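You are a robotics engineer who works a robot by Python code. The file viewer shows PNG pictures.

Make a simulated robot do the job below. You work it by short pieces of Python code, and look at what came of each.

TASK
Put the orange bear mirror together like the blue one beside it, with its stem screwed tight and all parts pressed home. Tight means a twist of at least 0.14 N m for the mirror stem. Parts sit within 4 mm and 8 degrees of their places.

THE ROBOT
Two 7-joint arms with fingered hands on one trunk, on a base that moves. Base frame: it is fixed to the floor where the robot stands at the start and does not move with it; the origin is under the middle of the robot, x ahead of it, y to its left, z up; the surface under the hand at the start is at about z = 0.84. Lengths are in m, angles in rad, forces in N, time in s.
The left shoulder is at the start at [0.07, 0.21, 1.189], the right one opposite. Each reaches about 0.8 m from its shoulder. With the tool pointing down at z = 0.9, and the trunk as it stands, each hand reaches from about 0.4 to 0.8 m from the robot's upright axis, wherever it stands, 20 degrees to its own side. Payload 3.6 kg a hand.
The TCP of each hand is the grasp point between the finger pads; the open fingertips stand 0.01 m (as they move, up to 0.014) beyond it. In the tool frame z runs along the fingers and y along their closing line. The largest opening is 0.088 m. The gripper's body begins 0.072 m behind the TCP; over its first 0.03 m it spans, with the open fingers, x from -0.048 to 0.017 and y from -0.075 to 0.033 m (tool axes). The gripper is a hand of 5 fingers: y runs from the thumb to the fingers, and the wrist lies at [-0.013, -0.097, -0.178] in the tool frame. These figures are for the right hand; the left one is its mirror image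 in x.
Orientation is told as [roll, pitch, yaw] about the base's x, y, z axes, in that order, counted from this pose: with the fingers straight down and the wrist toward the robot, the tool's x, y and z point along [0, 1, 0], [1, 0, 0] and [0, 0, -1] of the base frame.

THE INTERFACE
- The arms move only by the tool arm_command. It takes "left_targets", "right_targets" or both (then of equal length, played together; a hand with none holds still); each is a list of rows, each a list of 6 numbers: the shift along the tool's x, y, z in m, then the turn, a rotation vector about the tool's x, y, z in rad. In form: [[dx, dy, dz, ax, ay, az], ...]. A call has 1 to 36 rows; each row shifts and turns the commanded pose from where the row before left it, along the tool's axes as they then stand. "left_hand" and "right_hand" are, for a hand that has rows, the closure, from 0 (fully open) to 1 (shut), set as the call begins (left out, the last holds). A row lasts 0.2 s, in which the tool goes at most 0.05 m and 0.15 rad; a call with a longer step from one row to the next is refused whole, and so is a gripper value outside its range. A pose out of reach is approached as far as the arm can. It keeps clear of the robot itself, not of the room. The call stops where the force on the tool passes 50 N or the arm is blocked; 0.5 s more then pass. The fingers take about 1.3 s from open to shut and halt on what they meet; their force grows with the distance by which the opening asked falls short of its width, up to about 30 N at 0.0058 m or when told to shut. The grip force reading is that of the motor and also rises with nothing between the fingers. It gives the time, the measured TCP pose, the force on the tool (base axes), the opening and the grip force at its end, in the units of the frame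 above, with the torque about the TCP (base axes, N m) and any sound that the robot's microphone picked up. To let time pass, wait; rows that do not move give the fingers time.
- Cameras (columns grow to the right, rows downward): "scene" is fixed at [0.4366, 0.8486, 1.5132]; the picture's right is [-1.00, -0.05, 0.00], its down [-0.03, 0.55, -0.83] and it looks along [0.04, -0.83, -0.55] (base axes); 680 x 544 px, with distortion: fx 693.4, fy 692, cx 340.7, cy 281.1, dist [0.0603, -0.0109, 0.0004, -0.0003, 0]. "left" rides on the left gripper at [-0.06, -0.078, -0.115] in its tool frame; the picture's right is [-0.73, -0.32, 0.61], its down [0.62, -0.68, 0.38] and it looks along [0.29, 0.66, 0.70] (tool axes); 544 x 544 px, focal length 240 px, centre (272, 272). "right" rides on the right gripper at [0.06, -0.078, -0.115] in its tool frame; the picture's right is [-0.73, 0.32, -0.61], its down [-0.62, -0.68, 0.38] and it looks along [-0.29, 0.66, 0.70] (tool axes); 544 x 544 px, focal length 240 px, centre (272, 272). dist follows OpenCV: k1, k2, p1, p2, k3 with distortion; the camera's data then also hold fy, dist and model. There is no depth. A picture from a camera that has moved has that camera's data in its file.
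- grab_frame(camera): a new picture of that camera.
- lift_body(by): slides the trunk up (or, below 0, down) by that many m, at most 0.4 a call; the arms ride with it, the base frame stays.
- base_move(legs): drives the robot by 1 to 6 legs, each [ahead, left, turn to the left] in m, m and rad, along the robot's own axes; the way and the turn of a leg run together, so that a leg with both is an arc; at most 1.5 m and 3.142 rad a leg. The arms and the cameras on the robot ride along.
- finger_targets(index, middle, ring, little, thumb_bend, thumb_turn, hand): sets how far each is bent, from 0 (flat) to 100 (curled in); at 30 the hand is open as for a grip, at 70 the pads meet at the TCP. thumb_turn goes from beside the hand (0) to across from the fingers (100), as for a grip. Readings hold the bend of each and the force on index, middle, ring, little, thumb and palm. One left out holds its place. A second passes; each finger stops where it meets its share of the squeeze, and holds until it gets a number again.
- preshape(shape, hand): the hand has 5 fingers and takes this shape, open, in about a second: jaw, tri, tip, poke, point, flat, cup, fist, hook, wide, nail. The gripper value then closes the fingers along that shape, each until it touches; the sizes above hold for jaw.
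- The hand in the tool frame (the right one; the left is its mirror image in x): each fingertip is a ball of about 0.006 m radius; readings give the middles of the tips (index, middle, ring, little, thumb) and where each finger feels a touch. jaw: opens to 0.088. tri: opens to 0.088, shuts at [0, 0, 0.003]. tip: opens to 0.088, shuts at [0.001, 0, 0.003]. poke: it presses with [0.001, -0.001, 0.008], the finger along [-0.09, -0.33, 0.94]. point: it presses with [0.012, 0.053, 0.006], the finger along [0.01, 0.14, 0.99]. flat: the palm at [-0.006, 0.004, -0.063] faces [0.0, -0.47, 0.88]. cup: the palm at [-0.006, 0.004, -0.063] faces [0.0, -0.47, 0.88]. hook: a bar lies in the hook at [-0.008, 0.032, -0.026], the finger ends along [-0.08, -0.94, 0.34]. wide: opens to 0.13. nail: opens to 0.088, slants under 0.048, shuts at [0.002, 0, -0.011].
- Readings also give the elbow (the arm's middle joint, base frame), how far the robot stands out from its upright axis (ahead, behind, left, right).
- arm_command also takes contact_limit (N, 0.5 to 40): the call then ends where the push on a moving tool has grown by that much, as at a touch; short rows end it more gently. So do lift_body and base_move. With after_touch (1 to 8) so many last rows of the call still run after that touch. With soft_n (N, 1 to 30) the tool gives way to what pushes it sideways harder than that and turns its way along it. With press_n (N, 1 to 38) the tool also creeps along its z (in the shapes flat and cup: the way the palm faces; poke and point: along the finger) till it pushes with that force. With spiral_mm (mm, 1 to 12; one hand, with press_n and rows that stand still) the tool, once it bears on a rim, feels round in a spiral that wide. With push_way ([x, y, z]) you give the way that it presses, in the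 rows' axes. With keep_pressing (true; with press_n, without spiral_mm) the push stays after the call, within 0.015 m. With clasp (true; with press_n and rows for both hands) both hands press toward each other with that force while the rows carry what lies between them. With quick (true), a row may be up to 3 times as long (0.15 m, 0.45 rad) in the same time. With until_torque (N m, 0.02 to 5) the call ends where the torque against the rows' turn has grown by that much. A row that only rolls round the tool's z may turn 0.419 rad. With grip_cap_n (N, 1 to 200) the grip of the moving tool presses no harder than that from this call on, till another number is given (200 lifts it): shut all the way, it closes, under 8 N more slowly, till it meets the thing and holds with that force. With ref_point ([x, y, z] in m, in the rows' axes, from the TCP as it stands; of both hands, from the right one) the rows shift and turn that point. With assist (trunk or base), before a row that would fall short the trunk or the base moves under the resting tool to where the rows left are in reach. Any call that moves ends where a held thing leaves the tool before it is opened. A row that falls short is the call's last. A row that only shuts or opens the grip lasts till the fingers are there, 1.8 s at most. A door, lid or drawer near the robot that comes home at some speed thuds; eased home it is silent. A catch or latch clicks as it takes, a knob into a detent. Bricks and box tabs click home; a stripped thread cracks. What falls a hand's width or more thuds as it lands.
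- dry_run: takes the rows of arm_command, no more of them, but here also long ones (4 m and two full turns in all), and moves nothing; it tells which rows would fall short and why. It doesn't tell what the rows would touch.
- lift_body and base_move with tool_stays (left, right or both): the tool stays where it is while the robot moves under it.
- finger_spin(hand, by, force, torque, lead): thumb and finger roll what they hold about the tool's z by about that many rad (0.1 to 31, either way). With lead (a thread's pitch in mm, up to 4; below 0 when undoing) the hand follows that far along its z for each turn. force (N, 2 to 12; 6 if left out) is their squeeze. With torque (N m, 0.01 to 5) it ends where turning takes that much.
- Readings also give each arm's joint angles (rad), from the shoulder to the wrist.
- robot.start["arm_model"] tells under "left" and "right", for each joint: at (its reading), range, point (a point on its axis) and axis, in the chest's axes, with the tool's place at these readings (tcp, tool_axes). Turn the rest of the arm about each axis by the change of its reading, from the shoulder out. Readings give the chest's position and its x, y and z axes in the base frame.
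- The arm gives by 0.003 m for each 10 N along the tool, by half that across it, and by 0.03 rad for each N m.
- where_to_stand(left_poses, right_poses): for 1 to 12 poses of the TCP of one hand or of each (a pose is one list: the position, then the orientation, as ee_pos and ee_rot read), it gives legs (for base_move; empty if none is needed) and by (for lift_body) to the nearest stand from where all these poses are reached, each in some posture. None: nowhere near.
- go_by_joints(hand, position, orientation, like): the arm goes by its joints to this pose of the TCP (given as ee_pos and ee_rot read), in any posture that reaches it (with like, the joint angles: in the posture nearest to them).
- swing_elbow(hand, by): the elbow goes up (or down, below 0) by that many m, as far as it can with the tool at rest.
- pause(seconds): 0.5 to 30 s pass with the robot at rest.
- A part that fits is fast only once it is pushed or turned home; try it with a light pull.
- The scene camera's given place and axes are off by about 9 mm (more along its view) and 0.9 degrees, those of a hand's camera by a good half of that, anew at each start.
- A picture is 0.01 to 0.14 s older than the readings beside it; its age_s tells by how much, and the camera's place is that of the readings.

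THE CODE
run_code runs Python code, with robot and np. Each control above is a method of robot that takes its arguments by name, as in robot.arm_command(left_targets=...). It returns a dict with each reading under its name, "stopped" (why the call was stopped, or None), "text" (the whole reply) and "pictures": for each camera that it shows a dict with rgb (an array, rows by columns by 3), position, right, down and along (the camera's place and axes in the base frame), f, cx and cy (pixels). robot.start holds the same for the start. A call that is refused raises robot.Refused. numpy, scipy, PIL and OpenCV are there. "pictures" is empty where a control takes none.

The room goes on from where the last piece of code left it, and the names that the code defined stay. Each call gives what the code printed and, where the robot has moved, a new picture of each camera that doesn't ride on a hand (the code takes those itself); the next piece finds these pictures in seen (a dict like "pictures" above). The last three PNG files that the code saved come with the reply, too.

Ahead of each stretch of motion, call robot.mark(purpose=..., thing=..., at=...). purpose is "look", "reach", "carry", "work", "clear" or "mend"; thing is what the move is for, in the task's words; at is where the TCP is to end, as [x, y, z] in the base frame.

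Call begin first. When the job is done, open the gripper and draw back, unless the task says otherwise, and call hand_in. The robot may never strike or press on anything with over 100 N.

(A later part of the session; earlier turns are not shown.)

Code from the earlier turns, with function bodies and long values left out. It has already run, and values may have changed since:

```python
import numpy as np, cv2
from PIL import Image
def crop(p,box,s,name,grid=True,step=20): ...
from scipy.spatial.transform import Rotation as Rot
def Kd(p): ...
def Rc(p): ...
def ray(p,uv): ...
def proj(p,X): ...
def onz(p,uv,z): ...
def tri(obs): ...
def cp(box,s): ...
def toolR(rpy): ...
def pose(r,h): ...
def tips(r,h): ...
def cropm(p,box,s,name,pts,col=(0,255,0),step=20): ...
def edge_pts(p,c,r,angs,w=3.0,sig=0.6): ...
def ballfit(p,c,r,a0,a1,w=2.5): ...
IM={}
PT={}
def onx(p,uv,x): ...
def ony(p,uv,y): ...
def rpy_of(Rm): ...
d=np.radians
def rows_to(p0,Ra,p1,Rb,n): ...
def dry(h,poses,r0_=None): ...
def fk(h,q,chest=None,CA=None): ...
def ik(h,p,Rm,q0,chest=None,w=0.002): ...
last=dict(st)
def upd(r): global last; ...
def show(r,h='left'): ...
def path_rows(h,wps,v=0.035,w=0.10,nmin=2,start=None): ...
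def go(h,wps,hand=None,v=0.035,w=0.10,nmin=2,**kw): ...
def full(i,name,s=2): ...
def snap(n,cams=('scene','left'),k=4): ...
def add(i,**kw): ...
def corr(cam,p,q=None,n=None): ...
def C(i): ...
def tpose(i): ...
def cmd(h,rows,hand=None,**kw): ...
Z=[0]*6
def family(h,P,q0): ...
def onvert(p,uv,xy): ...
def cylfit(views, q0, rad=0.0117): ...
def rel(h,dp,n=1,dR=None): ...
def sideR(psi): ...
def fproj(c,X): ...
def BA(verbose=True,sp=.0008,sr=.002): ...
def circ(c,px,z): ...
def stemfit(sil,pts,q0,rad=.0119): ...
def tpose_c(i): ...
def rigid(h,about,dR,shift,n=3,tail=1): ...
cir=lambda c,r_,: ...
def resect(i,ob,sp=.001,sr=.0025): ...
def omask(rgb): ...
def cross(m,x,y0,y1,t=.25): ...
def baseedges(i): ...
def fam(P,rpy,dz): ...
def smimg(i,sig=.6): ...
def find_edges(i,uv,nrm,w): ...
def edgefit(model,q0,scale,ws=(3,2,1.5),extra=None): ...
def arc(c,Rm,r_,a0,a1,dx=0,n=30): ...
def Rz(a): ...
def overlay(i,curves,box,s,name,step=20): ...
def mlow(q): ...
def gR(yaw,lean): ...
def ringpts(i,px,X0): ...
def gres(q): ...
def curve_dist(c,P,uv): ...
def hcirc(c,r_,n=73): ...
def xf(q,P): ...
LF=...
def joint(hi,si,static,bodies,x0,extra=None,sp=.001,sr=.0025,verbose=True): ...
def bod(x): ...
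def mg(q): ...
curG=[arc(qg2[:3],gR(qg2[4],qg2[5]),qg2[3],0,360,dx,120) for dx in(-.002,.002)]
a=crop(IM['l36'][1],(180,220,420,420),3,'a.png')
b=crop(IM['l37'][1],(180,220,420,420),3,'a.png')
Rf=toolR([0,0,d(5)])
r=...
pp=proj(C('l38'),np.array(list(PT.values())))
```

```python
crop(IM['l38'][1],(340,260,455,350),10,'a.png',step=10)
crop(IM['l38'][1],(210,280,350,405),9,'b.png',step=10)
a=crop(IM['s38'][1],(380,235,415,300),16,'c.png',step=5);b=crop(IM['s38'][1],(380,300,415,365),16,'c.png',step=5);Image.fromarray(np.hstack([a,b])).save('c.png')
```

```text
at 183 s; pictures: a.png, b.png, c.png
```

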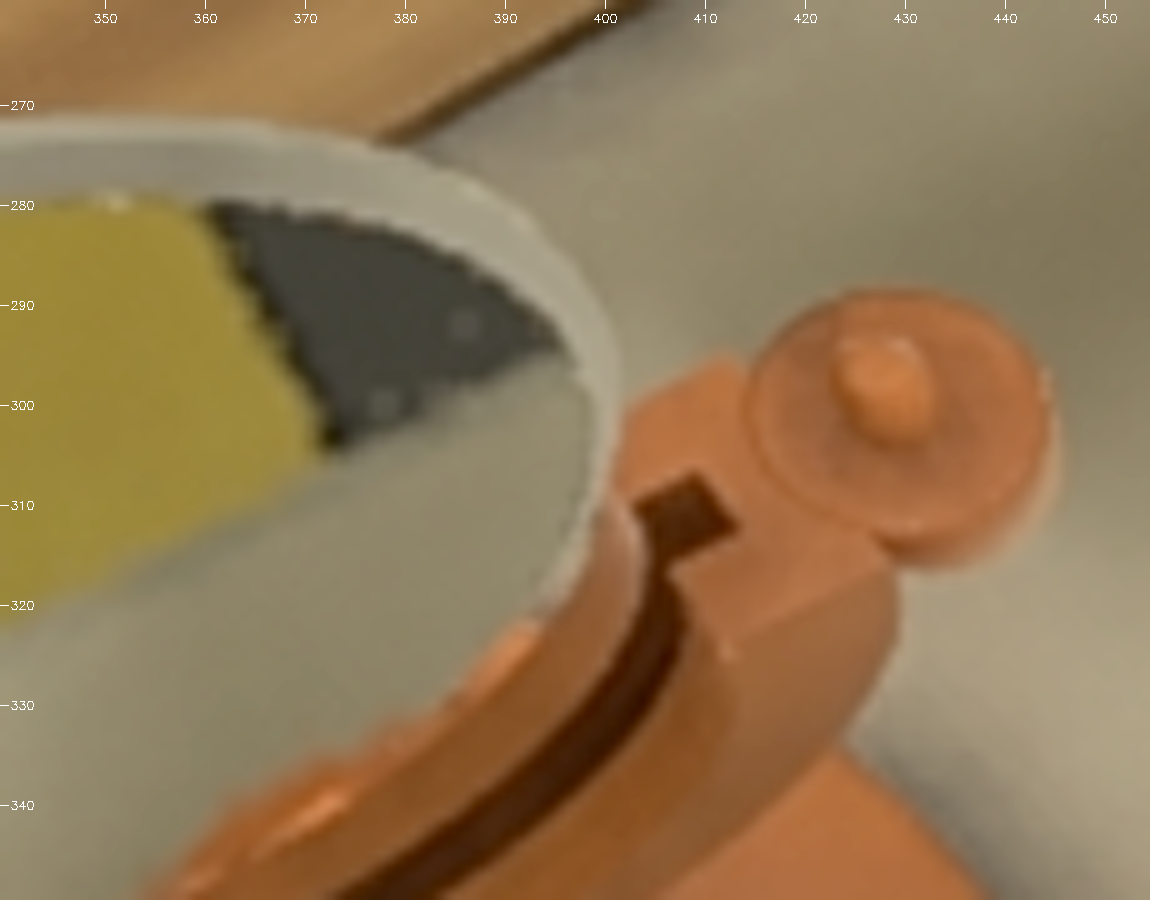

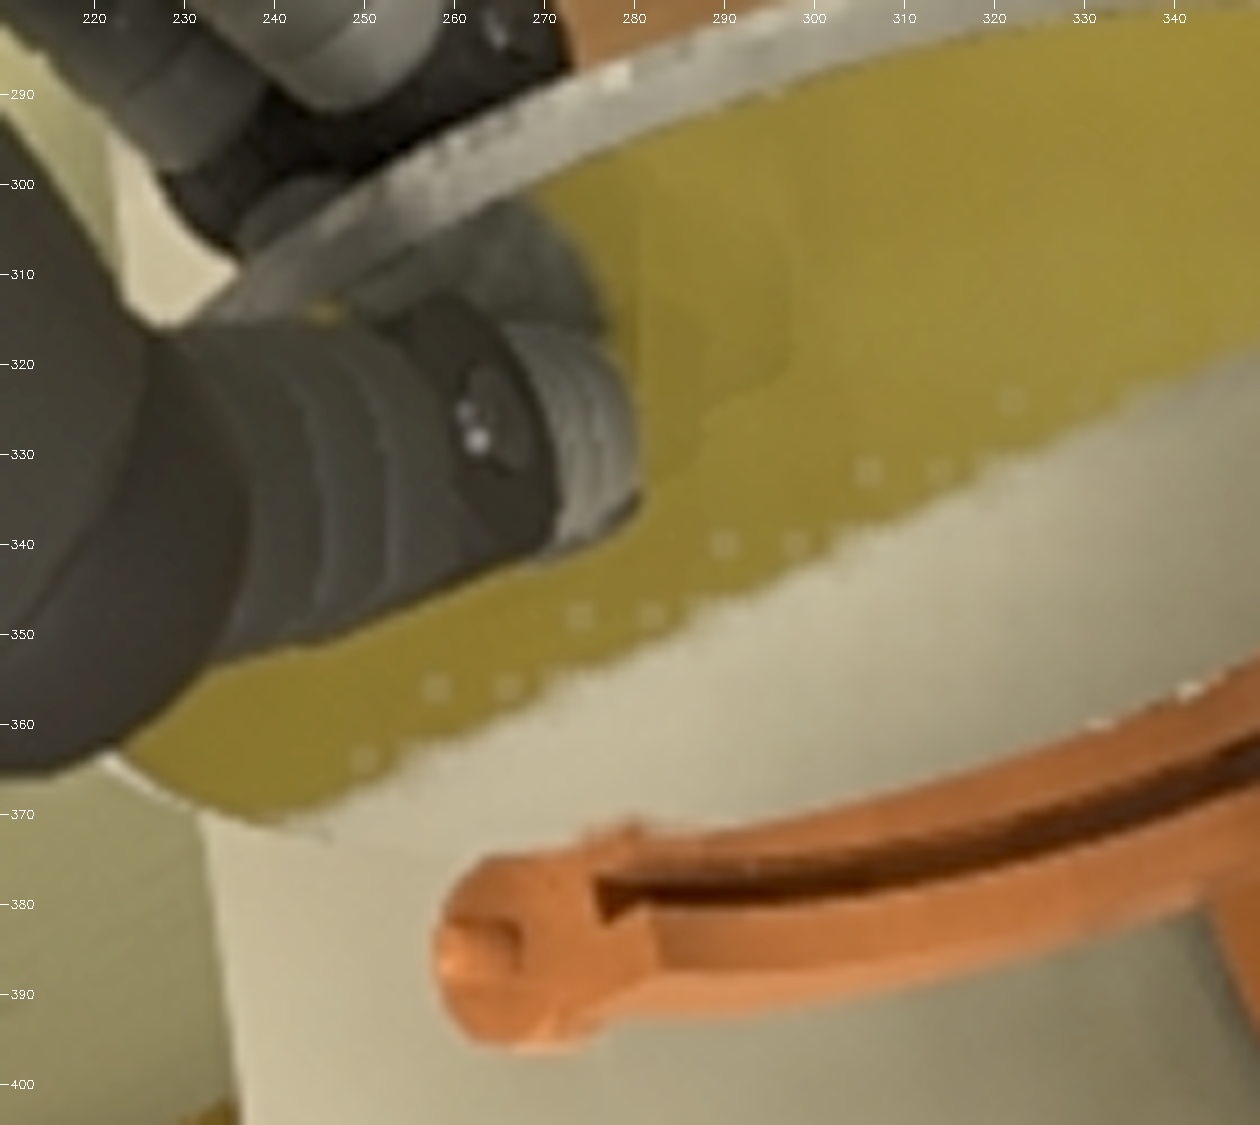

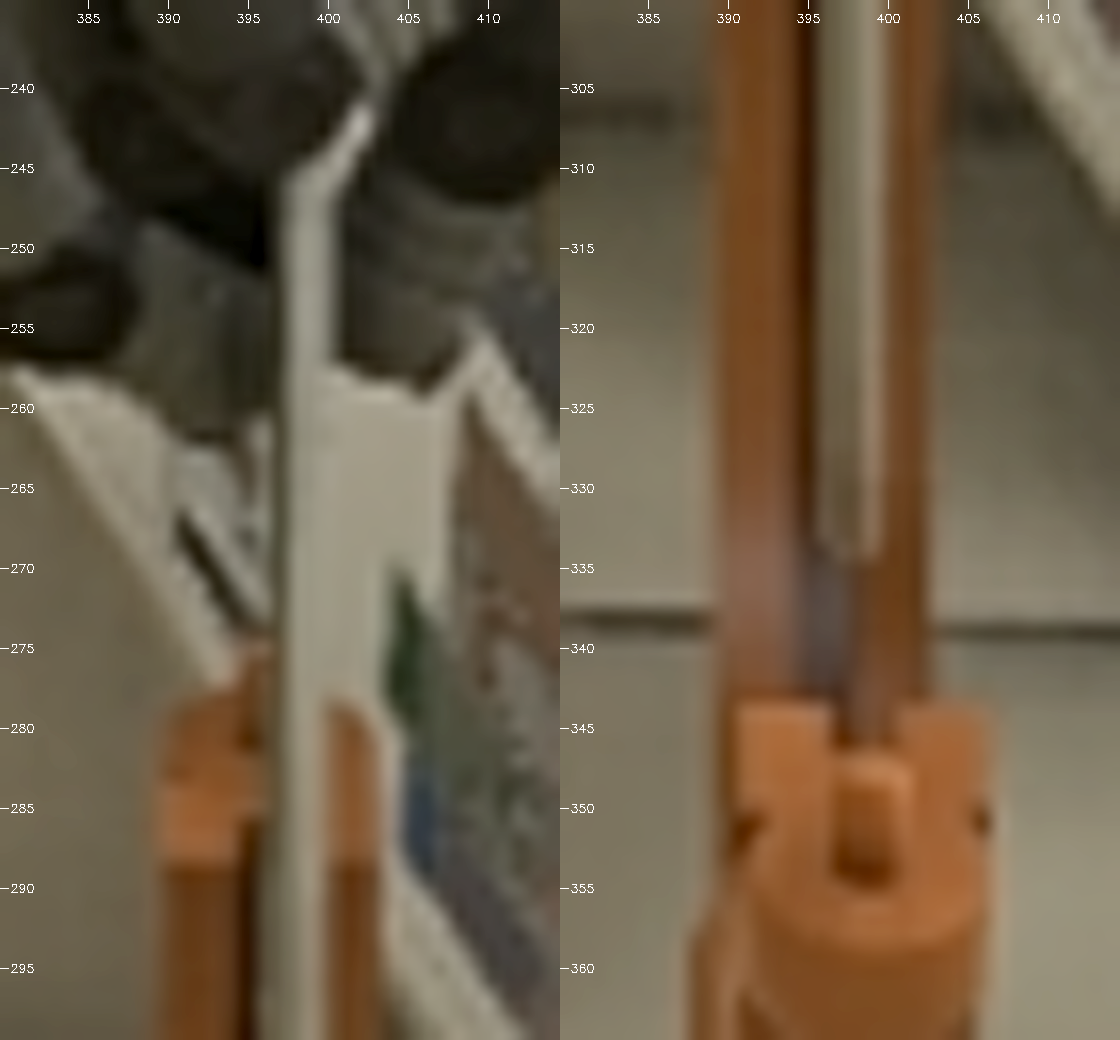

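```python
Ai=cp((340,260),10);Bi=cp((210,280),9);Ci=cp((380,235),16);Di=cp((345,300),16);Oi=cp((170,130),3)
def gcirc(g,dx,R_,a0=0,a1=360): return arc(g[:3],gR(g[3],g[4]),R_,a0,a1,dx,121)
def bod(x):
    q=np.r_[x[:3],0,0,x[3]]; g=x[4:9]; R_,t=x[9],x[10]
    o=[('h','p',xf(q,LF[k]),uv,1) for k,uv in dict(pegR=Ai(873,368),outB=Ai(722,353),grbB=Ai(697,472),grbF=Ai(738,525),grB=Ai(633,505),grF=Ai(670,568),inF=Ai(728,645),outF=Ai(893,562),pegL=Bi(452,950),LgrbB=Bi(592,877),LgrbF=Bi(603,925),LinF=Bi(660,965)).items()]
    o+=[('s','p',xf(q,LF[k]),uv,1) for k,uv in dict(LinB=Di(737,703),LinF=Di(990,702),LgrB=Di(832,703),LgrF=Di(898,703),inB=Ci(157,865),inF=Ci(378,865)).items()]
    o+=[('h','c',gcirc(g,t,R_,40,190),[Ai(*u_) for u_ in[(0,122),(130,116),(290,126),(420,158),(530,222)]]+[Bi(*u_) for u_ in[(200,315),(330,205),(450,135),(600,60)]],1)]
    o+=[('h','c',gcirc(g,-t,R_,170,400),[Ai(*u_) for u_ in[(620,390),(608,480),(560,600)]]+[Bi(*u_) for u_ in[(110,770),(190,812)]],1)]
    o+=[('s','c',gcirc(g,-t,R_,-45,130),[Ci(338,240),Ci(327,760),Ci(326,1000),Di(887,100),Di(884,470)],1.5)]
    o+=[('s','c',gcirc(g,t,R_,-45,130),[Ci(283,220)],1.5),('s','c',gcirc(g,t,R_,150,310),[Ci(258,880),Di(818,100),Di(815,440)],1)]
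    return o
def ex(x):
    U=fproj(C('s38'),gcirc(x[4:9],0,x[9])); return [(x[9]-.062)/.0007,(x[10]-.0016)/.0004,(x[2]-1.0101)/.001,(U[:,1].max()-Di(850,562)[1])/.4]
x=joint('l38','s38',dict(boardFR=Oi(723,373),earpegR=Oi(455,186),earpegL=Oi(336,280),upholeL=Oi(348,358),upholeR=Oi(548,212)),bod,[.4125,.162,1.01,0,.412,.16,1.06,0,0,.062,.0016],extra=ex)
print(x,'frame yaw',np.degrees(x[3]),'glass yaw/lean',np.degrees(x[7:9]),'tool',tpose_c('l38')[0]); X38=x
```

```text
cam [ 0.0007  0.0004  0.     -0.0004 -0.0007 -0.003 ] 
res [[-0.2, -0.1], [0.3, -0.1], [-0.1, -0.1], [0.1, -0.1], [-0.0, 0.3], [0.1, -0.2], [0.9, -0.1], [0.1, -0.2], [0.3, 0.3], [-0.7, 0.3], [-0.3, -0.2], [-0.6, -0.0], [-0.1, -0.2], [-0.6, -0.7], [0.0, -0.2], [0.3, 0.2], [0.7, 0.9], [0.3, -0.0], [-0.3, 0.3], [-0.1, 0.1], [0.0, 0.1], [0.4, -0.2], [0.2, -0.1], [0.6, 0.5, 0.2, -0.2, -0.5, 0.5, -0.4, -0.3, -0.7], [0.3, 0.5, -1.0, 0.1, 0.3], [0.2, -0.3, -0.1, 0.2, 0.6], [0.5], [0.5, 0.2, 0.2], [-0.1, 0.5, 0.1, -0.1]]
sd [0.0002 0.0004 0.0004 0.0024 0.0002 0.0005 0.0005 0.0035 0.0034 0.0002 0.0002]
[ 0.4123  0.1616  1.0102  0.0059  0.4127  0.1603  1.056  -0.0198  0.012   0.0618  0.0021] frame yaw 0.3407961130092108 glass yaw/lean [-1.1325  0.69  ] tool [0.4132 0.162  1.1023]
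at 183 s; pictures: none, as the robot has not moved
```

```python
FR=np.array([.4123,.1616,1.0102]); FY=.0059
g=x[4:9]; dR=(Rot.from_matrix(Rz(FY))*Rot.from_matrix(gR(g[3],g[4])).inv()).as_rotvec()
r=cmd('left',rigid('left',g[:3],dR,FR+[0,0,.0275]-g[:3],4,2),contact_limit=3); print(r['left_fingertips'])
snap(39)
crop(IM['l39'][1],(330,245,445,335),10,'a.png',step=10)
crop(IM['l39'][1],(200,280,340,405),9,'b.png',step=10)
a=crop(IM['s39'][1],(380,235,415,300),16,'c.png',step=5);b=crop(IM['s39'][1],(380,300,415,365),16,'c.png',step=5);Image.fromarray(np.hstack([a,b])).save('c.png')
```

```text
t 183.9 stop None | left [0.4131, 0.164, 1.0842] [-0.002, -0.01, 0.112] F [0.1, 0.0, -1.0] M [0.01, 0.02, 0.0] gap 0.0 grip 11.6 ff [5.8, 4.8, 0.0, 0.0, 10.4, 0.1]
    ['left_mean force: [0.27, -0.1, -1.31]', 'left_touch: [[-0.0068, 0.0007, 0.0026], [0.0071, 0.0016, 0.003], -, -, [0.0002, -0.0037, 0.0024]]', 'right_mean force: [-0.62, 0.14, 0.08]', "left joints allow a turn about the tool's z of: [2.443, -1.396]"]
[[-0.0066, 0.0039, 0.0027], [0.0061, 0.0055, 0.0026], [0.02, -0.0046, -0.0552], [0.0309, -0.0057, -0.0592], [-0.0006, -0.0055, 0.0024]]
at 184 s; pictures: scene, a.png, b.png, c.png
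```

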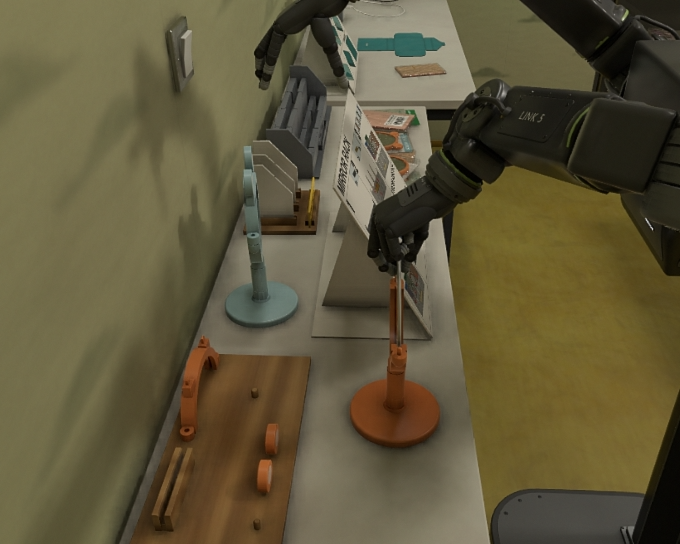

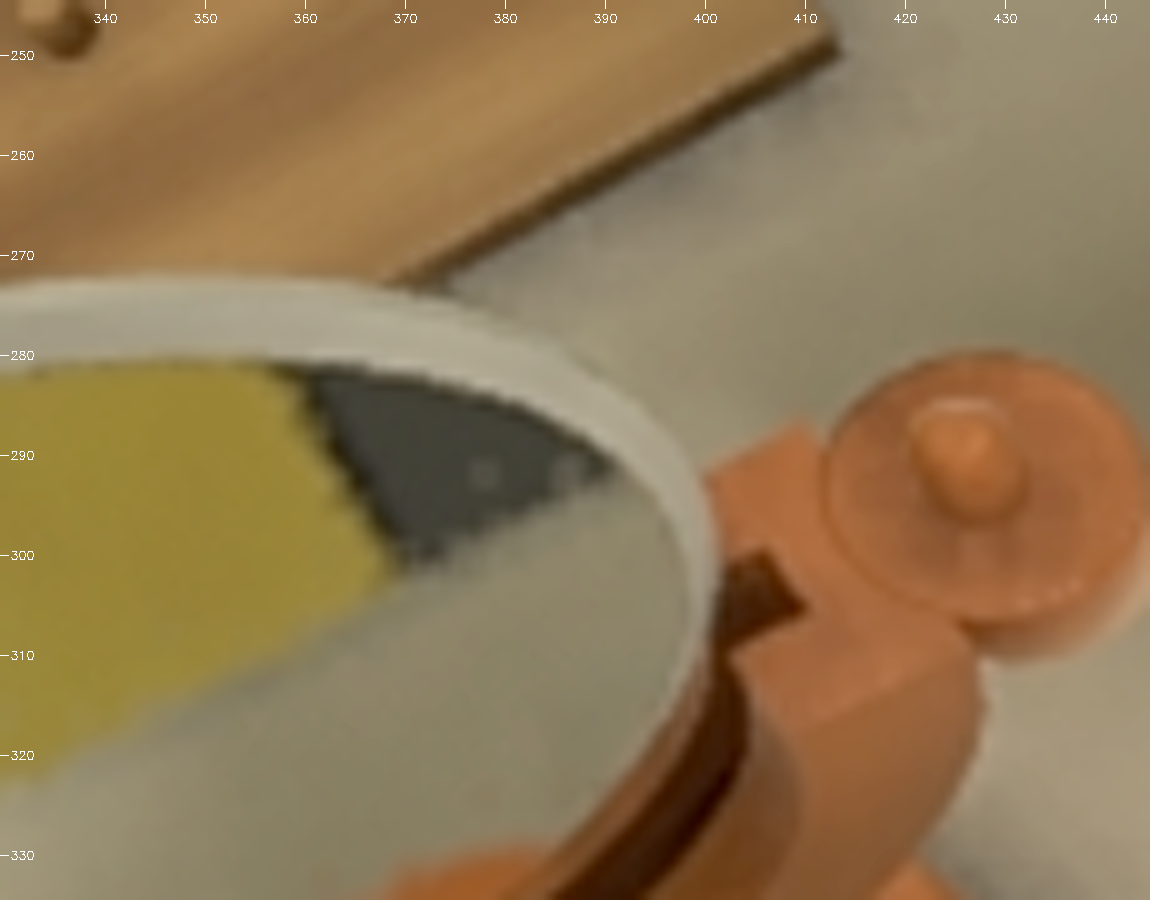

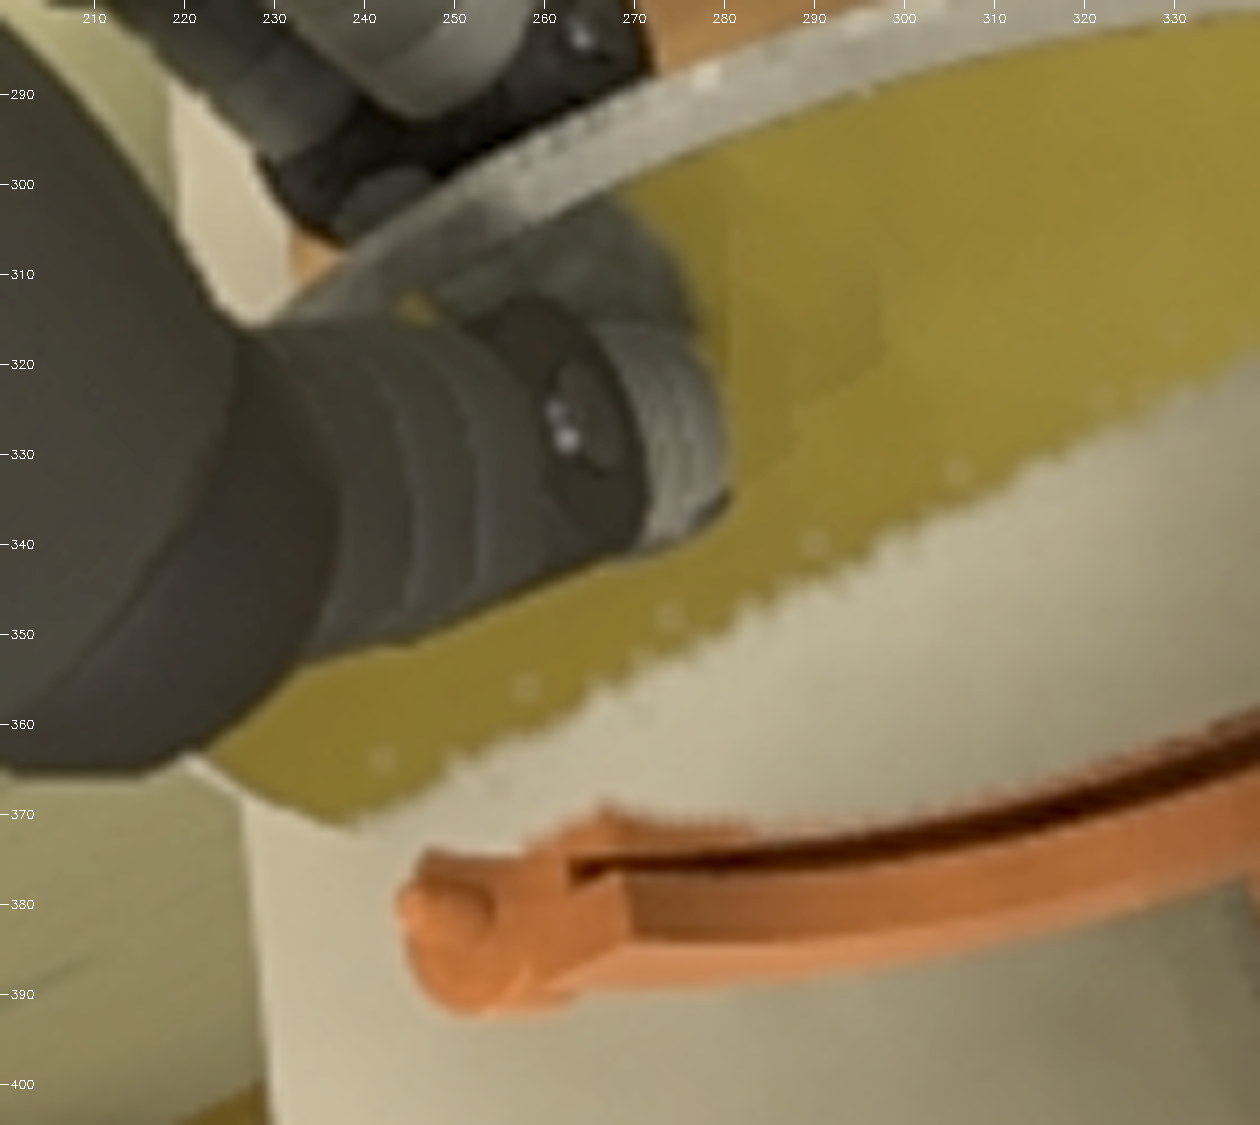

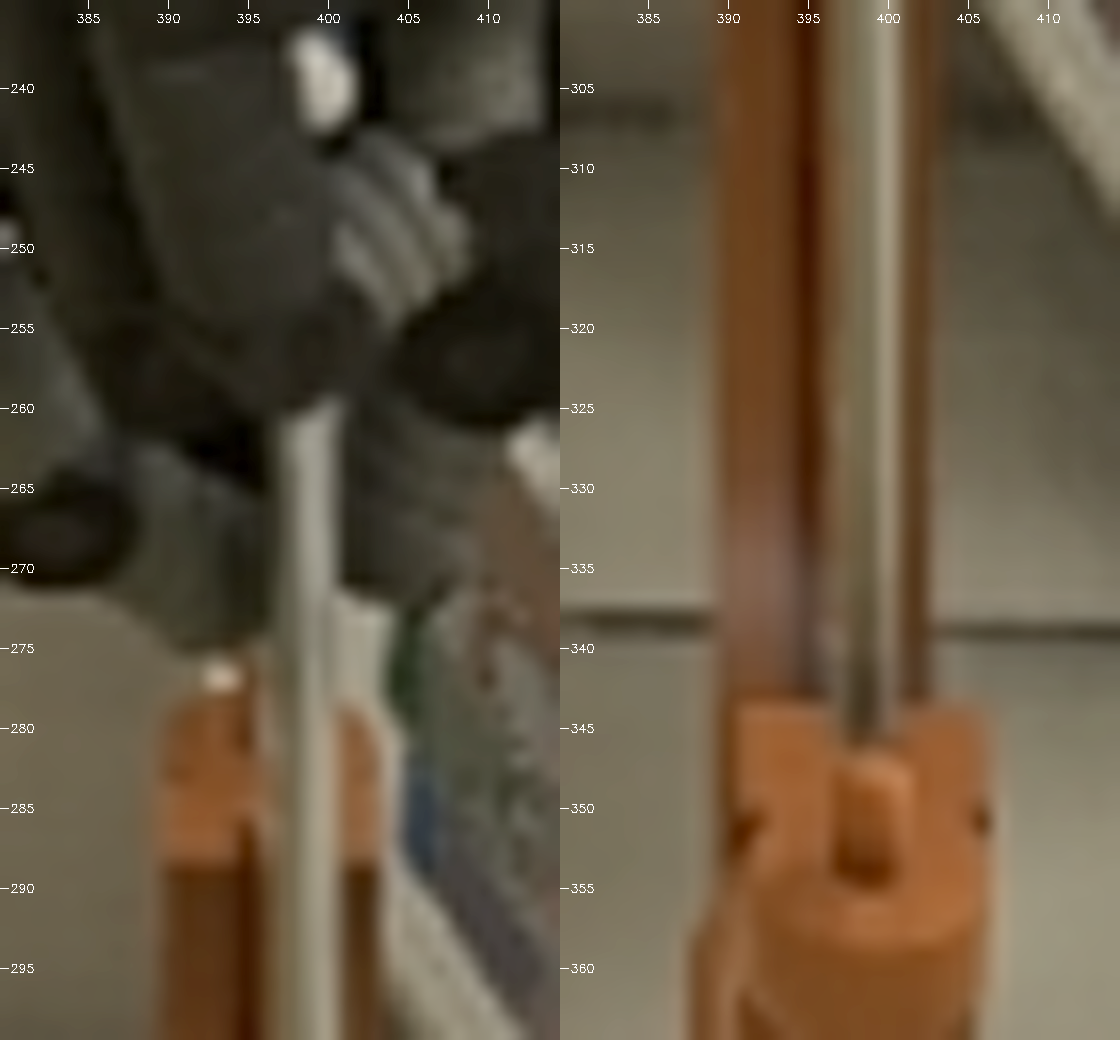

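```python
Aj=cp((330,245),10);Bj=cp((200,280),9)
def bod(x):
    q=np.r_[x[:3],0,0,x[3]]; g=x[4:9]; R_,t=x[9],x[10]
    o=[('h','p',xf(q,LF[k]),uv,1) for k,uv in dict(pegR=Aj(955,440),outB=Aj(806,420),grbB=Aj(768,548),grbF=Aj(808,610),grF=Aj(732,655),inF=Aj(790,735),outF=Aj(973,645),pegL=Bj(412,905),LgrbB=Bj(568,860),LgrbF=Bj(574,887),LinF=Bj(632,938)).items()]
    o+=[('s','p',xf(q,LF[k]),uv,1) for k,uv in dict(LinB=Di(737,703),LinF=Di(990,702),LgrB=Di(832,703),LgrF=Di(898,703),inB=Ci(157,865),inF=Ci(378,865)).items()]
    o+=[('h','c',gcirc(g,t,R_,40,190),[Aj(*u_) for u_ in[(0,283),(200,273),(380,284),(520,325),(630,392)]]+[Bj(*u_) for u_ in[(290,305),(420,197),(540,128),(690,58)]],1)]
    o+=[('h','c',gcirc(g,-t,R_,170,400),[Aj(*u_) for u_ in[(720,550),(708,640),(660,728),(570,835)]]+[Bj(*u_) for u_ in[(195,772),(240,797)]],1)]
    o+=[('s','c',gcirc(g,-t,R_,-45,130),[Ci(341,480),Ci(338,770),Ci(340,1000),Di(903,100),Di(903,470),Di(898,660)],1.5)]
    o+=[('s','c',gcirc(g,t,R_,-45,130),[Ci(283,470)],1.5),('s','c',gcirc(g,t,R_,150,310),[Ci(262,900),Di(826,100),Di(828,400)],1)]
    return o
def ex(x): return [(x[9]-.0618)/.0004,(x[10]-.0019)/.0003,(x[2]-1.0102)/.0005,(x[6]-1.037)/.001]
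x=joint('l39','s39',dict(boardFR=Aj(835,35)),bod,[.4123,.1616,1.01,0,.412,.16,1.037,0,0,.062,.0019],extra=ex)
g=x[4:9]; print(x,'frame yaw',np.degrees(x[3]),'glass yaw/lean',np.degrees(x[7:9]))
for sg in(-1,1):
    P=g[:3]+gR(g[3],g[4])@[0,sg*.0572,-.0235]; print(sg,Rz(x[3]).T@(P-x[:3]))
```

```text
cam [ 0.0003  0.0004  0.     -0.001  -0.0018 -0.0042] 
res [[-0.4, -0.1], [0.3, -0.8], [-0.0, 0.1], [-0.2, -0.0], [0.3, 0.1], [-0.3, -0.3], [-0.5, 0.2], [0.1, 0.2], [-0.3, -0.1], [-0.1, -2.7], [0.4, 0.4], [0.6, 0.3], [0.4, 0.0], [-0.2, 0.3], [-0.1, 0.1], [0.0, 0.2], [0.3, -0.2], [0.1, -0.1], [0.3, 0.5, 0.1, 0.2, -0.3, 0.7, -0.4, -0.4, -0.5], [-0.4, -0.1, 0.4, 0.5, -0.1, 0.2], [0.5, -0.2, -0.2, 0.1, 0.3, 0.2], [-0.2], [-0.0, -0.2, -0.1], [-0.2, -0.1, 0.3, 0.6]]
sd [0.0002 0.0004 0.0004 0.0026 0.0001 0.0005 0.0007 0.0035 0.0031 0.0003 0.0001]
[0.4123 0.1621 1.0105 0.0066 0.4121 0.162  1.0385 0.0025 0.0184 0.0616 0.0018] frame yaw 0.38041887660196316 glass yaw/lean [0.1418 1.0556]
-1 [-0.0009 -0.0574  0.0044]
1 [-0.0004  0.057   0.0044]
at 184 s; pictures: none, as the robot has not moved
```

```python
p,Rm=pose(last,'left'); dR=np.array([0,-.012,.002]); R2=Rot.from_rotvec(dR).as_matrix()@Rm
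rows=rigid('left',g[:3]+[0,0,-.024],dR,[.0006,0,0],1,1)+[[*(R2.T@[0,0,-.0015]),0,0,0]]*6+[[*(R2.T@[0,0,-.0025]),0,0,0]]*9
r=cmd('left',rows,contact_limit=3); print(r['left_fingertips'])
snap(40); print(tpose('l39')[0],tpose('l40')[0])
crop(IM['l40'][1],(190,220,460,420),5,'a.png',step=10)
crop(IM['s40'][1],(370,250,425,380),9,'c.png',step=10)
```

```text
t 186.1 stop stopped in row 9 (left hand): the force on the tool changed by as much as was asked; the commanded pose now lies on the row's line, as far along as the tool got | left [0.4115, 0.1621, 1.0794] [-0.007, -0.025, 0.119] F [0.0, -0.1, 1.0] M [0.0, -0.01, 0.0] gap 0.0 grip 10.8 ff [6.2, 5.0, 0.1, 0.0, 11.2, 0.1]
    ['left_touch: [[-0.0063, 0.0015, 0.003], [0.008, 0.0014, 0.0032], -, -, [0.0001, -0.0034, 0.0017]]', "left joints allow a turn about the tool's z of: [2.618, -1.571]", "stopped in row 9 (left hand): the force on the tool changed by as much as was asked; the commanded pose now lies on the row's line, as far along as the tool got"]
[[-0.0073, 0.0043, 0.0037], [0.0082, 0.0052, 0.0029], [0.02, -0.0046, -0.0552], [0.0309, -0.0057, -0.0592], [0.0003, -0.0071, 0.0022]]
[0.4132 0.1632 1.084 ] [0.4133 0.1617 1.0778]
at 186 s; pictures: scene, a.png, c.png
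```

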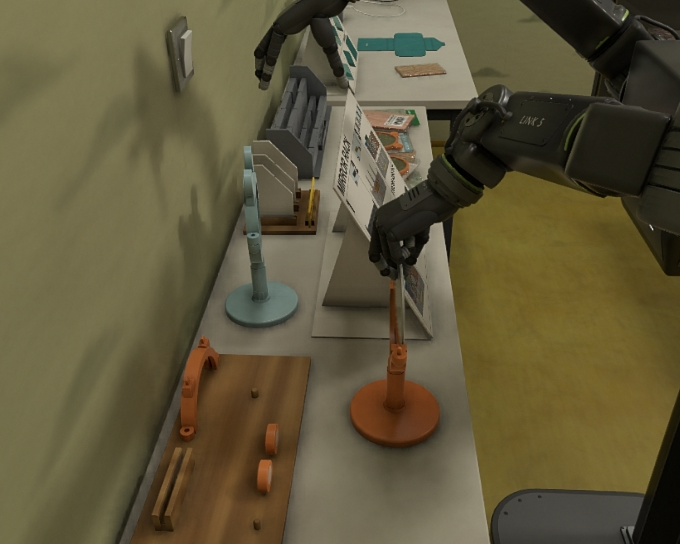

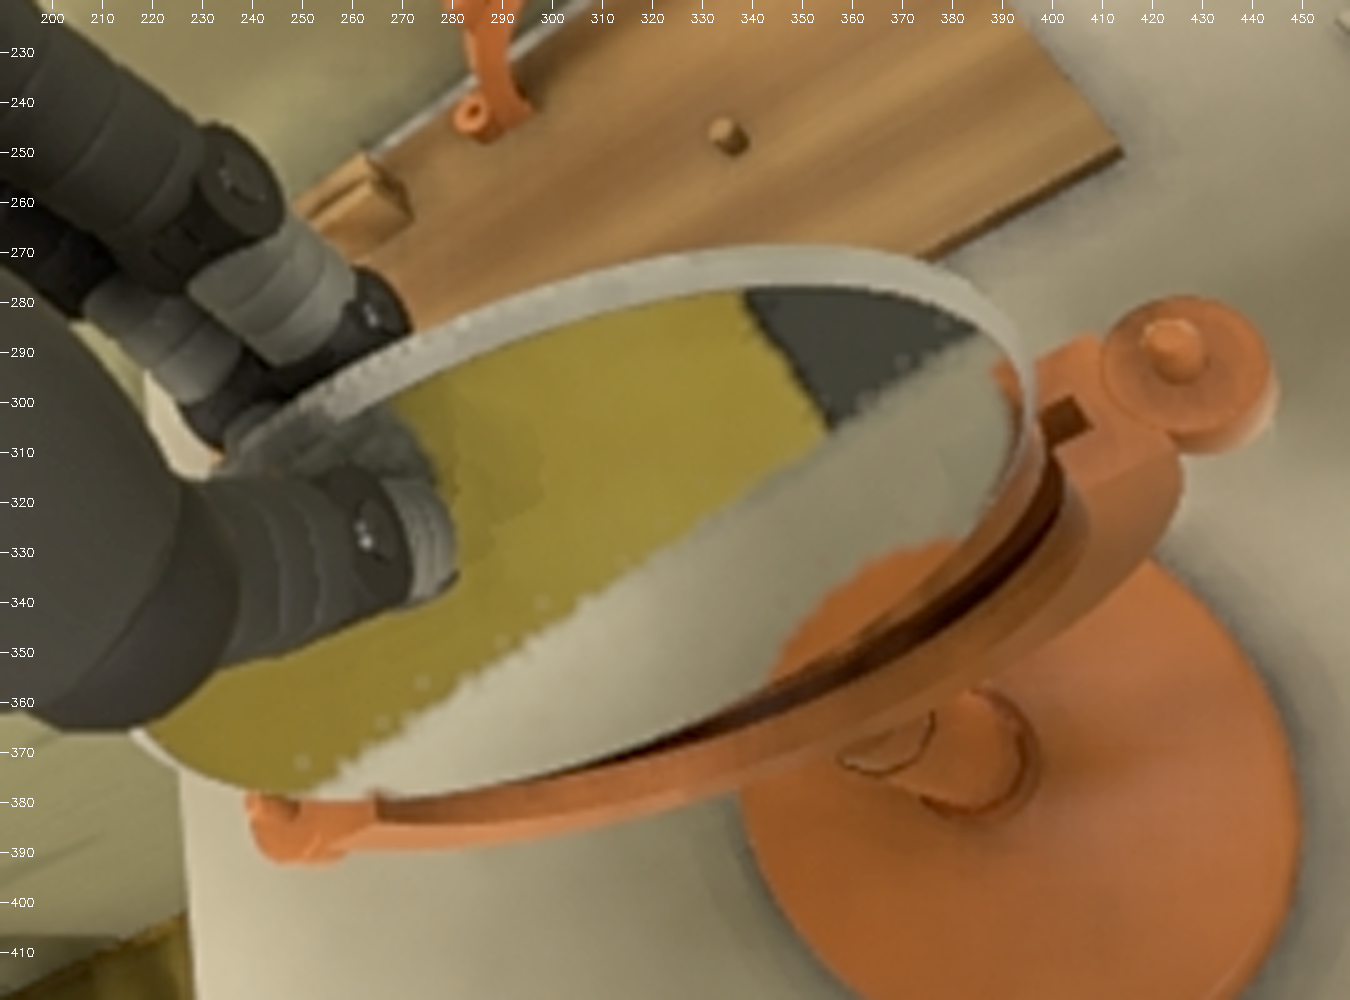

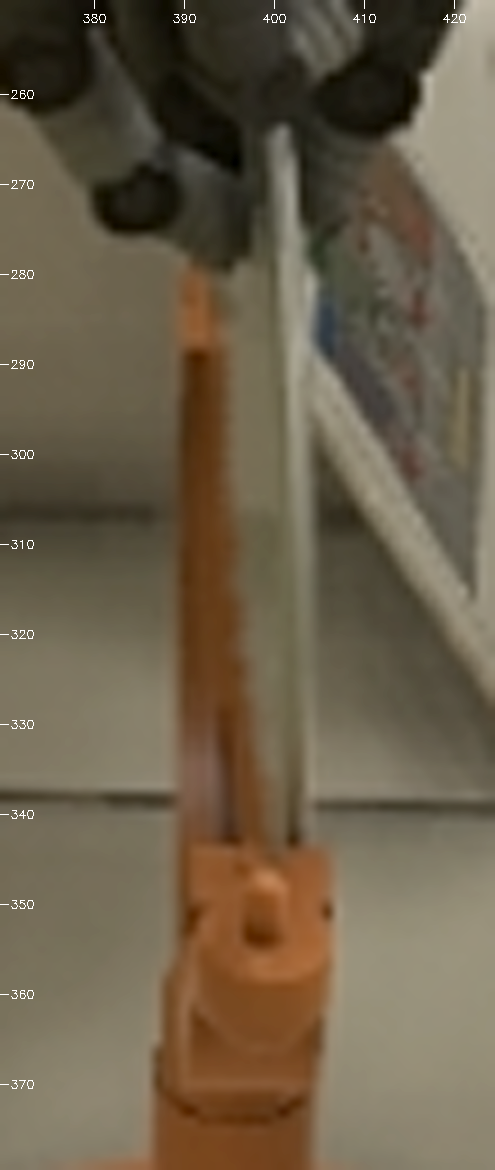

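```python
robot.mark(purpose='mend',thing='mirror glass',at=[0.413,0.163,1.056])
r=cmd('left',rel('left',[0,0,.005],2)+[Z,Z]); print(r['left_fingertips'])
snap(41)
def looks(n):
    crop(IM[f'l{n}'][1],(330,245,445,335),10,'a.png',step=10)
    crop(IM[f'l{n}'][1],(200,280,340,405),9,'b.png',step=10)
    a=crop(IM[f's{n}'][1],(380,235,415,300),16,'c.png',step=5);b=crop(IM[f's{n}'][1],(380,300,415,365),16,'c.png',step=5);Image.fromarray(np.hstack([a,b])).save('c.png')
looks(41)
```

```text
t 187.0 stop None | left [0.4127, 0.1628, 1.0846] [-0.007, -0.025, 0.119] F [0.4, 0.3, -1.2] M [0.01, -0.02, -0.01] gap 0.0 grip 11.2 ff [6.0, 4.8, 0.0, 0.0, 10.8, 0.0]
    ['left_mean force: [-0.17, -0.11, -1.31]', 'left_touch: [[-0.0082, 0.0014, 0.0029], [0.0085, 0.0026, 0.0023], -, -, [-0.0007, -0.0026, 0.0025]]', 'right_mean force: [0.19, 0.02, -0.28]', "left joints allow a turn about the tool's z of: [2.618, -1.571]"]
[[-0.0084, 0.004, 0.0039], [0.0082, 0.0052, 0.0029], [0.02, -0.0046, -0.0552], [0.0309, -0.0057, -0.0592], [0.0003, -0.0071, 0.0022]]
at 187 s; pictures: scene, a.png, b.png, c.png
```

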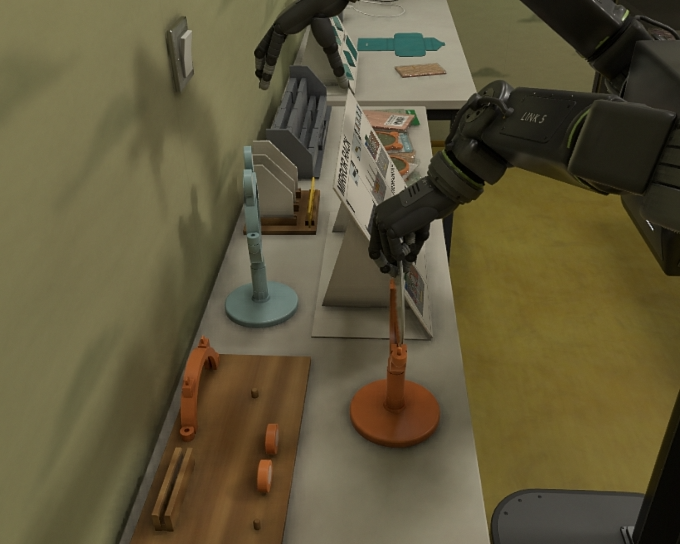

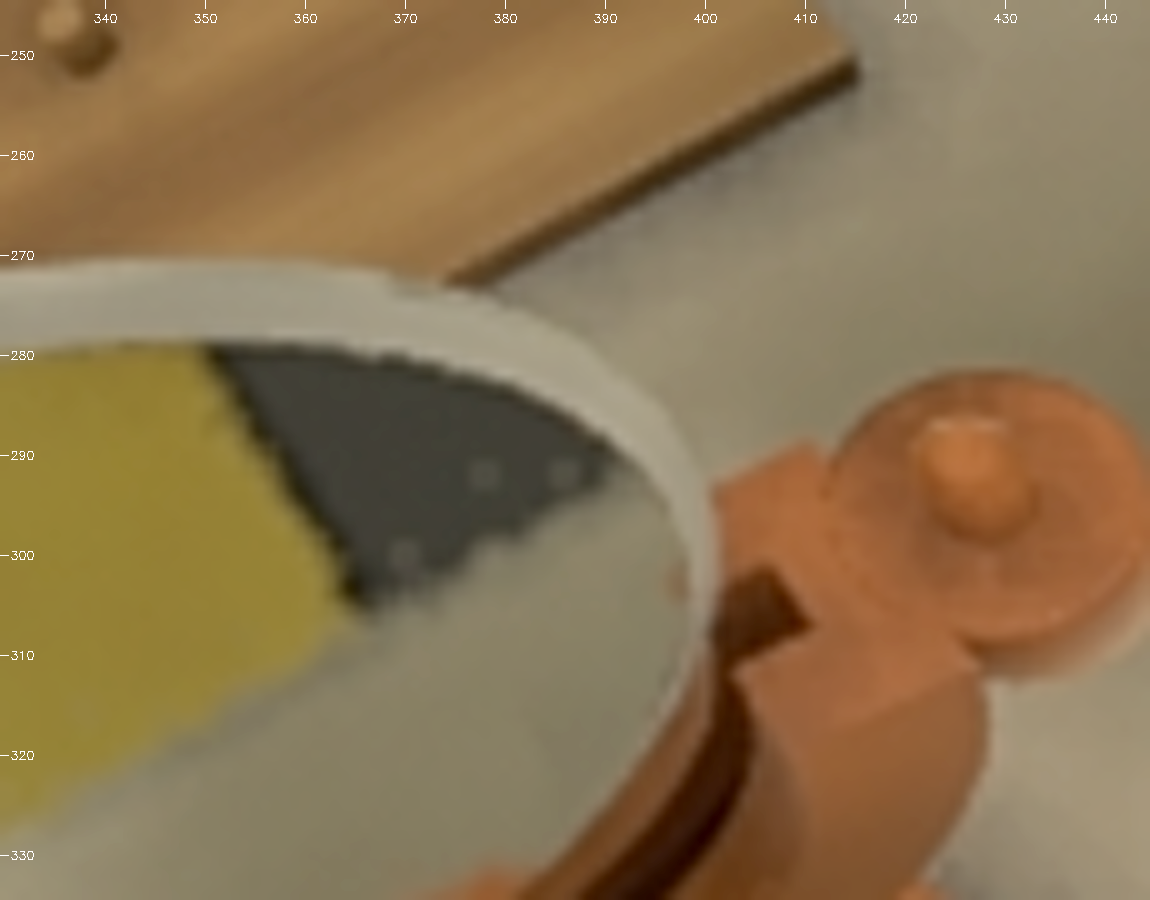

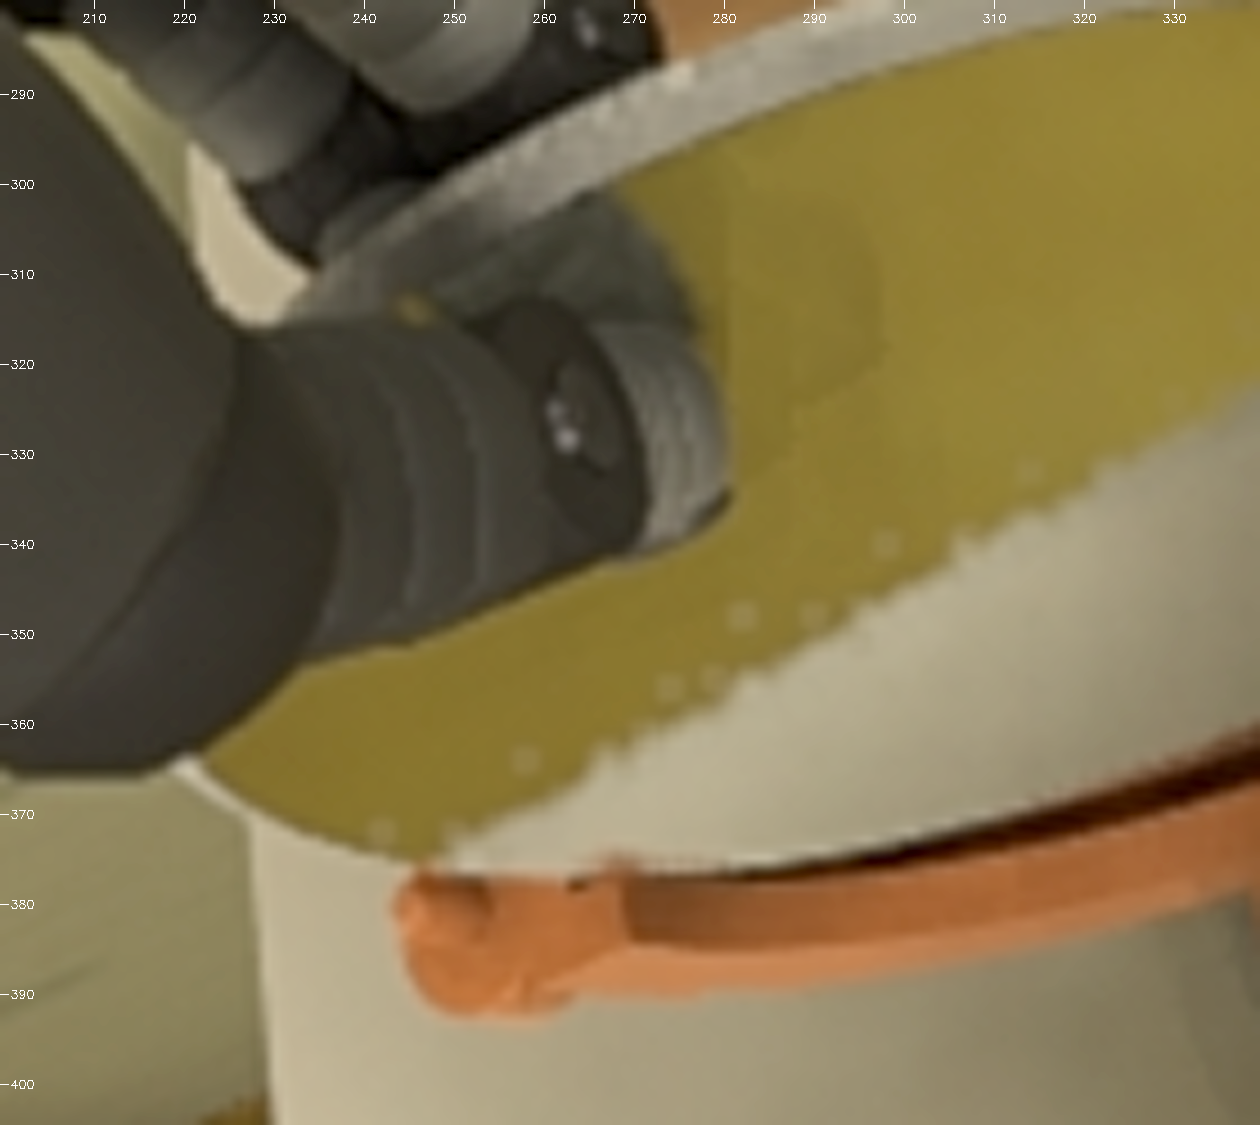

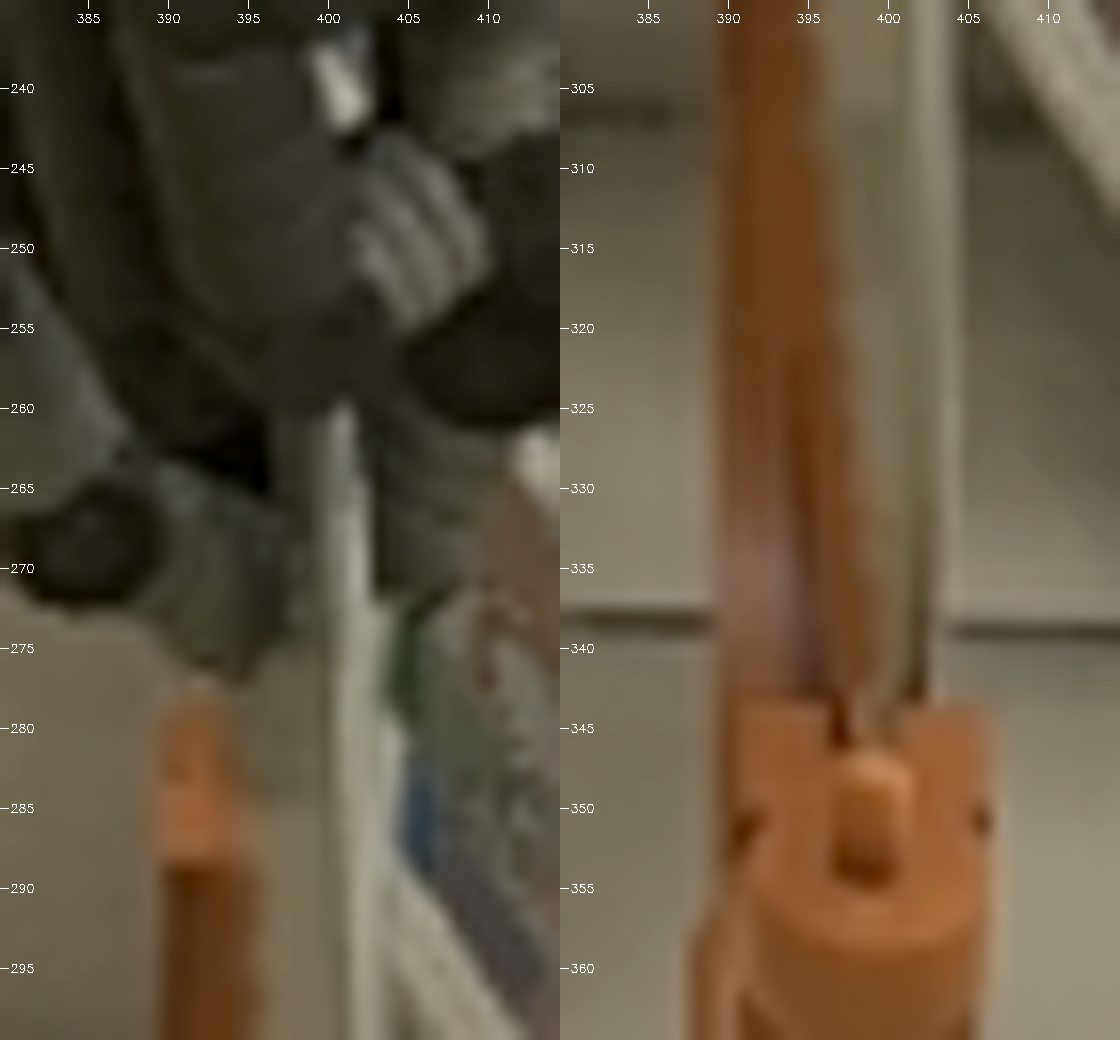

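```python
def gfit(n,hp,htop,hbot,sF,sBn,sBf,z0,static):
    def bod(x):
        q=np.r_[x[:3],0,0,x[3]]; g=x[4:9]; R_,t=.0617,.0018
        o=[('h','p',xf(q,LF[k]),uv,1) for k,uv in hp.items()]
        o+=[('s','p',xf(q,LF[k]),uv,1) for k,uv in dict(LinB=Di(737,703),LinF=Di(990,702),LgrB=Di(832,703),LgrF=Di(898,703),inB=Ci(157,865),inF=Ci(378,865)).items()]
        o+=[('h','c',gcirc(g,t,R_,40,190),htop,1),('h','c',gcirc(g,-t,R_,170,400),hbot,1)]
        if sF: o+=[('s','c',gcirc(g,-t,R_,-45,130),sF,1.5)]
        if sBn: o+=[('s','c',gcirc(g,t,R_,-45,130),sBn,1.5)]
        if sBf: o+=[('s','c',gcirc(g,t,R_,150,310),sBf,1)]
        return o
    def ex(x): return [(x[2]-1.0103)/.0005,(x[6]-z0)/.0012,(x[1]-.1618)/.0005]
    x=joint(f'l{n}',f's{n}',static,bod,[.4123,.1616,1.01,0,.412,.16,z0,0,0],extra=ex)
    g=x[4:9]; print(x,'frame yaw',np.degrees(x[3]),'glass yaw/lean',np.degrees(x[7:9]),'centre rel',Rz(x[3]).T@(g[:3]-x[:3]))
    h=g[2]-x[2]
    for sg in(-1,1):
        hh=min(h,.0235); P=g[:3]+gR(g[3],g[4])@[0,sg*np.sqrt(.0617**2-hh**2),-hh]; print(sg,Rz(x[3]).T@(P-x[:3]))
    return x
x=gfit(41,dict(pegR=Aj(963,460),outB=Aj(810,440),grbB=Aj(775,567),grbF=Aj(816,628),grF=Aj(736,672),outF=Aj(980,665),pegL=Bj(410,908),LinF=Bj(632,941)),
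 [Aj(*u_) for u_ in[(0,267),(200,258),(380,274),(520,320),(630,395)]]+[Bj(*u_) for u_ in[(290,305),(420,200),(540,125),(690,55)]],
 [Aj(*u_) for u_ in[(718,550),(702,660),(640,760),(540,868)]]+[Bj(*u_) for u_ in[(180,775),(245,815),(760,868),(1000,820)]],
 [Ci(368,500),Ci(385,800),Di(955,100),Di(960,400),Di(948,600)],[Ci(333,480)],[Ci(232,740),Di(818,100),Di(845,400),Di(880,600)],1.0385,dict(boardFR=Aj(853,57)))
```

```text
cam [ 0.0001  0.0014 -0.0016 -0.0025 -0.0035 -0.0079] 
res [[-0.2, 0.1], [0.0, -0.7], [0.3, 0.1], [-0.3, -0.0], [-0.1, 0.2], [-0.3, -0.2], [-0.3, 0.3], [0.1, -1.1], [0.6, -0.4], [0.7, -0.0], [0.1, 0.3], [0.3, 0.1], [0.4, 0.1], [0.6, -0.2], [0.4, -0.1], [-0.0, 0.3, 0.3, 0.6, 0.2, 0.2, -0.2, -0.5, -0.3], [-0.4, -0.3, 0.4, 0.8, 0.6, 1.2, 0.4, -0.1], [-0.1, 0.1, 0.2, 0.7, 0.1], [1.4], [1.3, 0.2, -0.6, -1.8], [0.1, 0.2, 0.0]]
sd [0.0002 0.0003 0.0003 0.0032 0.0002 0.0004 0.0005 0.0031 0.0027]
[0.4119 0.1618 1.0104 0.0077 0.4107 0.1613 1.0392 0.0397 0.0171] frame yaw 0.43950457431543005 glass yaw/lean [2.273 0.977] centre rel [-0.0013 -0.0005  0.0288]
-1 [ 0.0002 -0.0575  0.0053]
1 [-0.0035  0.0565  0.0053]
at 187 s; pictures: none, as the robot has not moved
```

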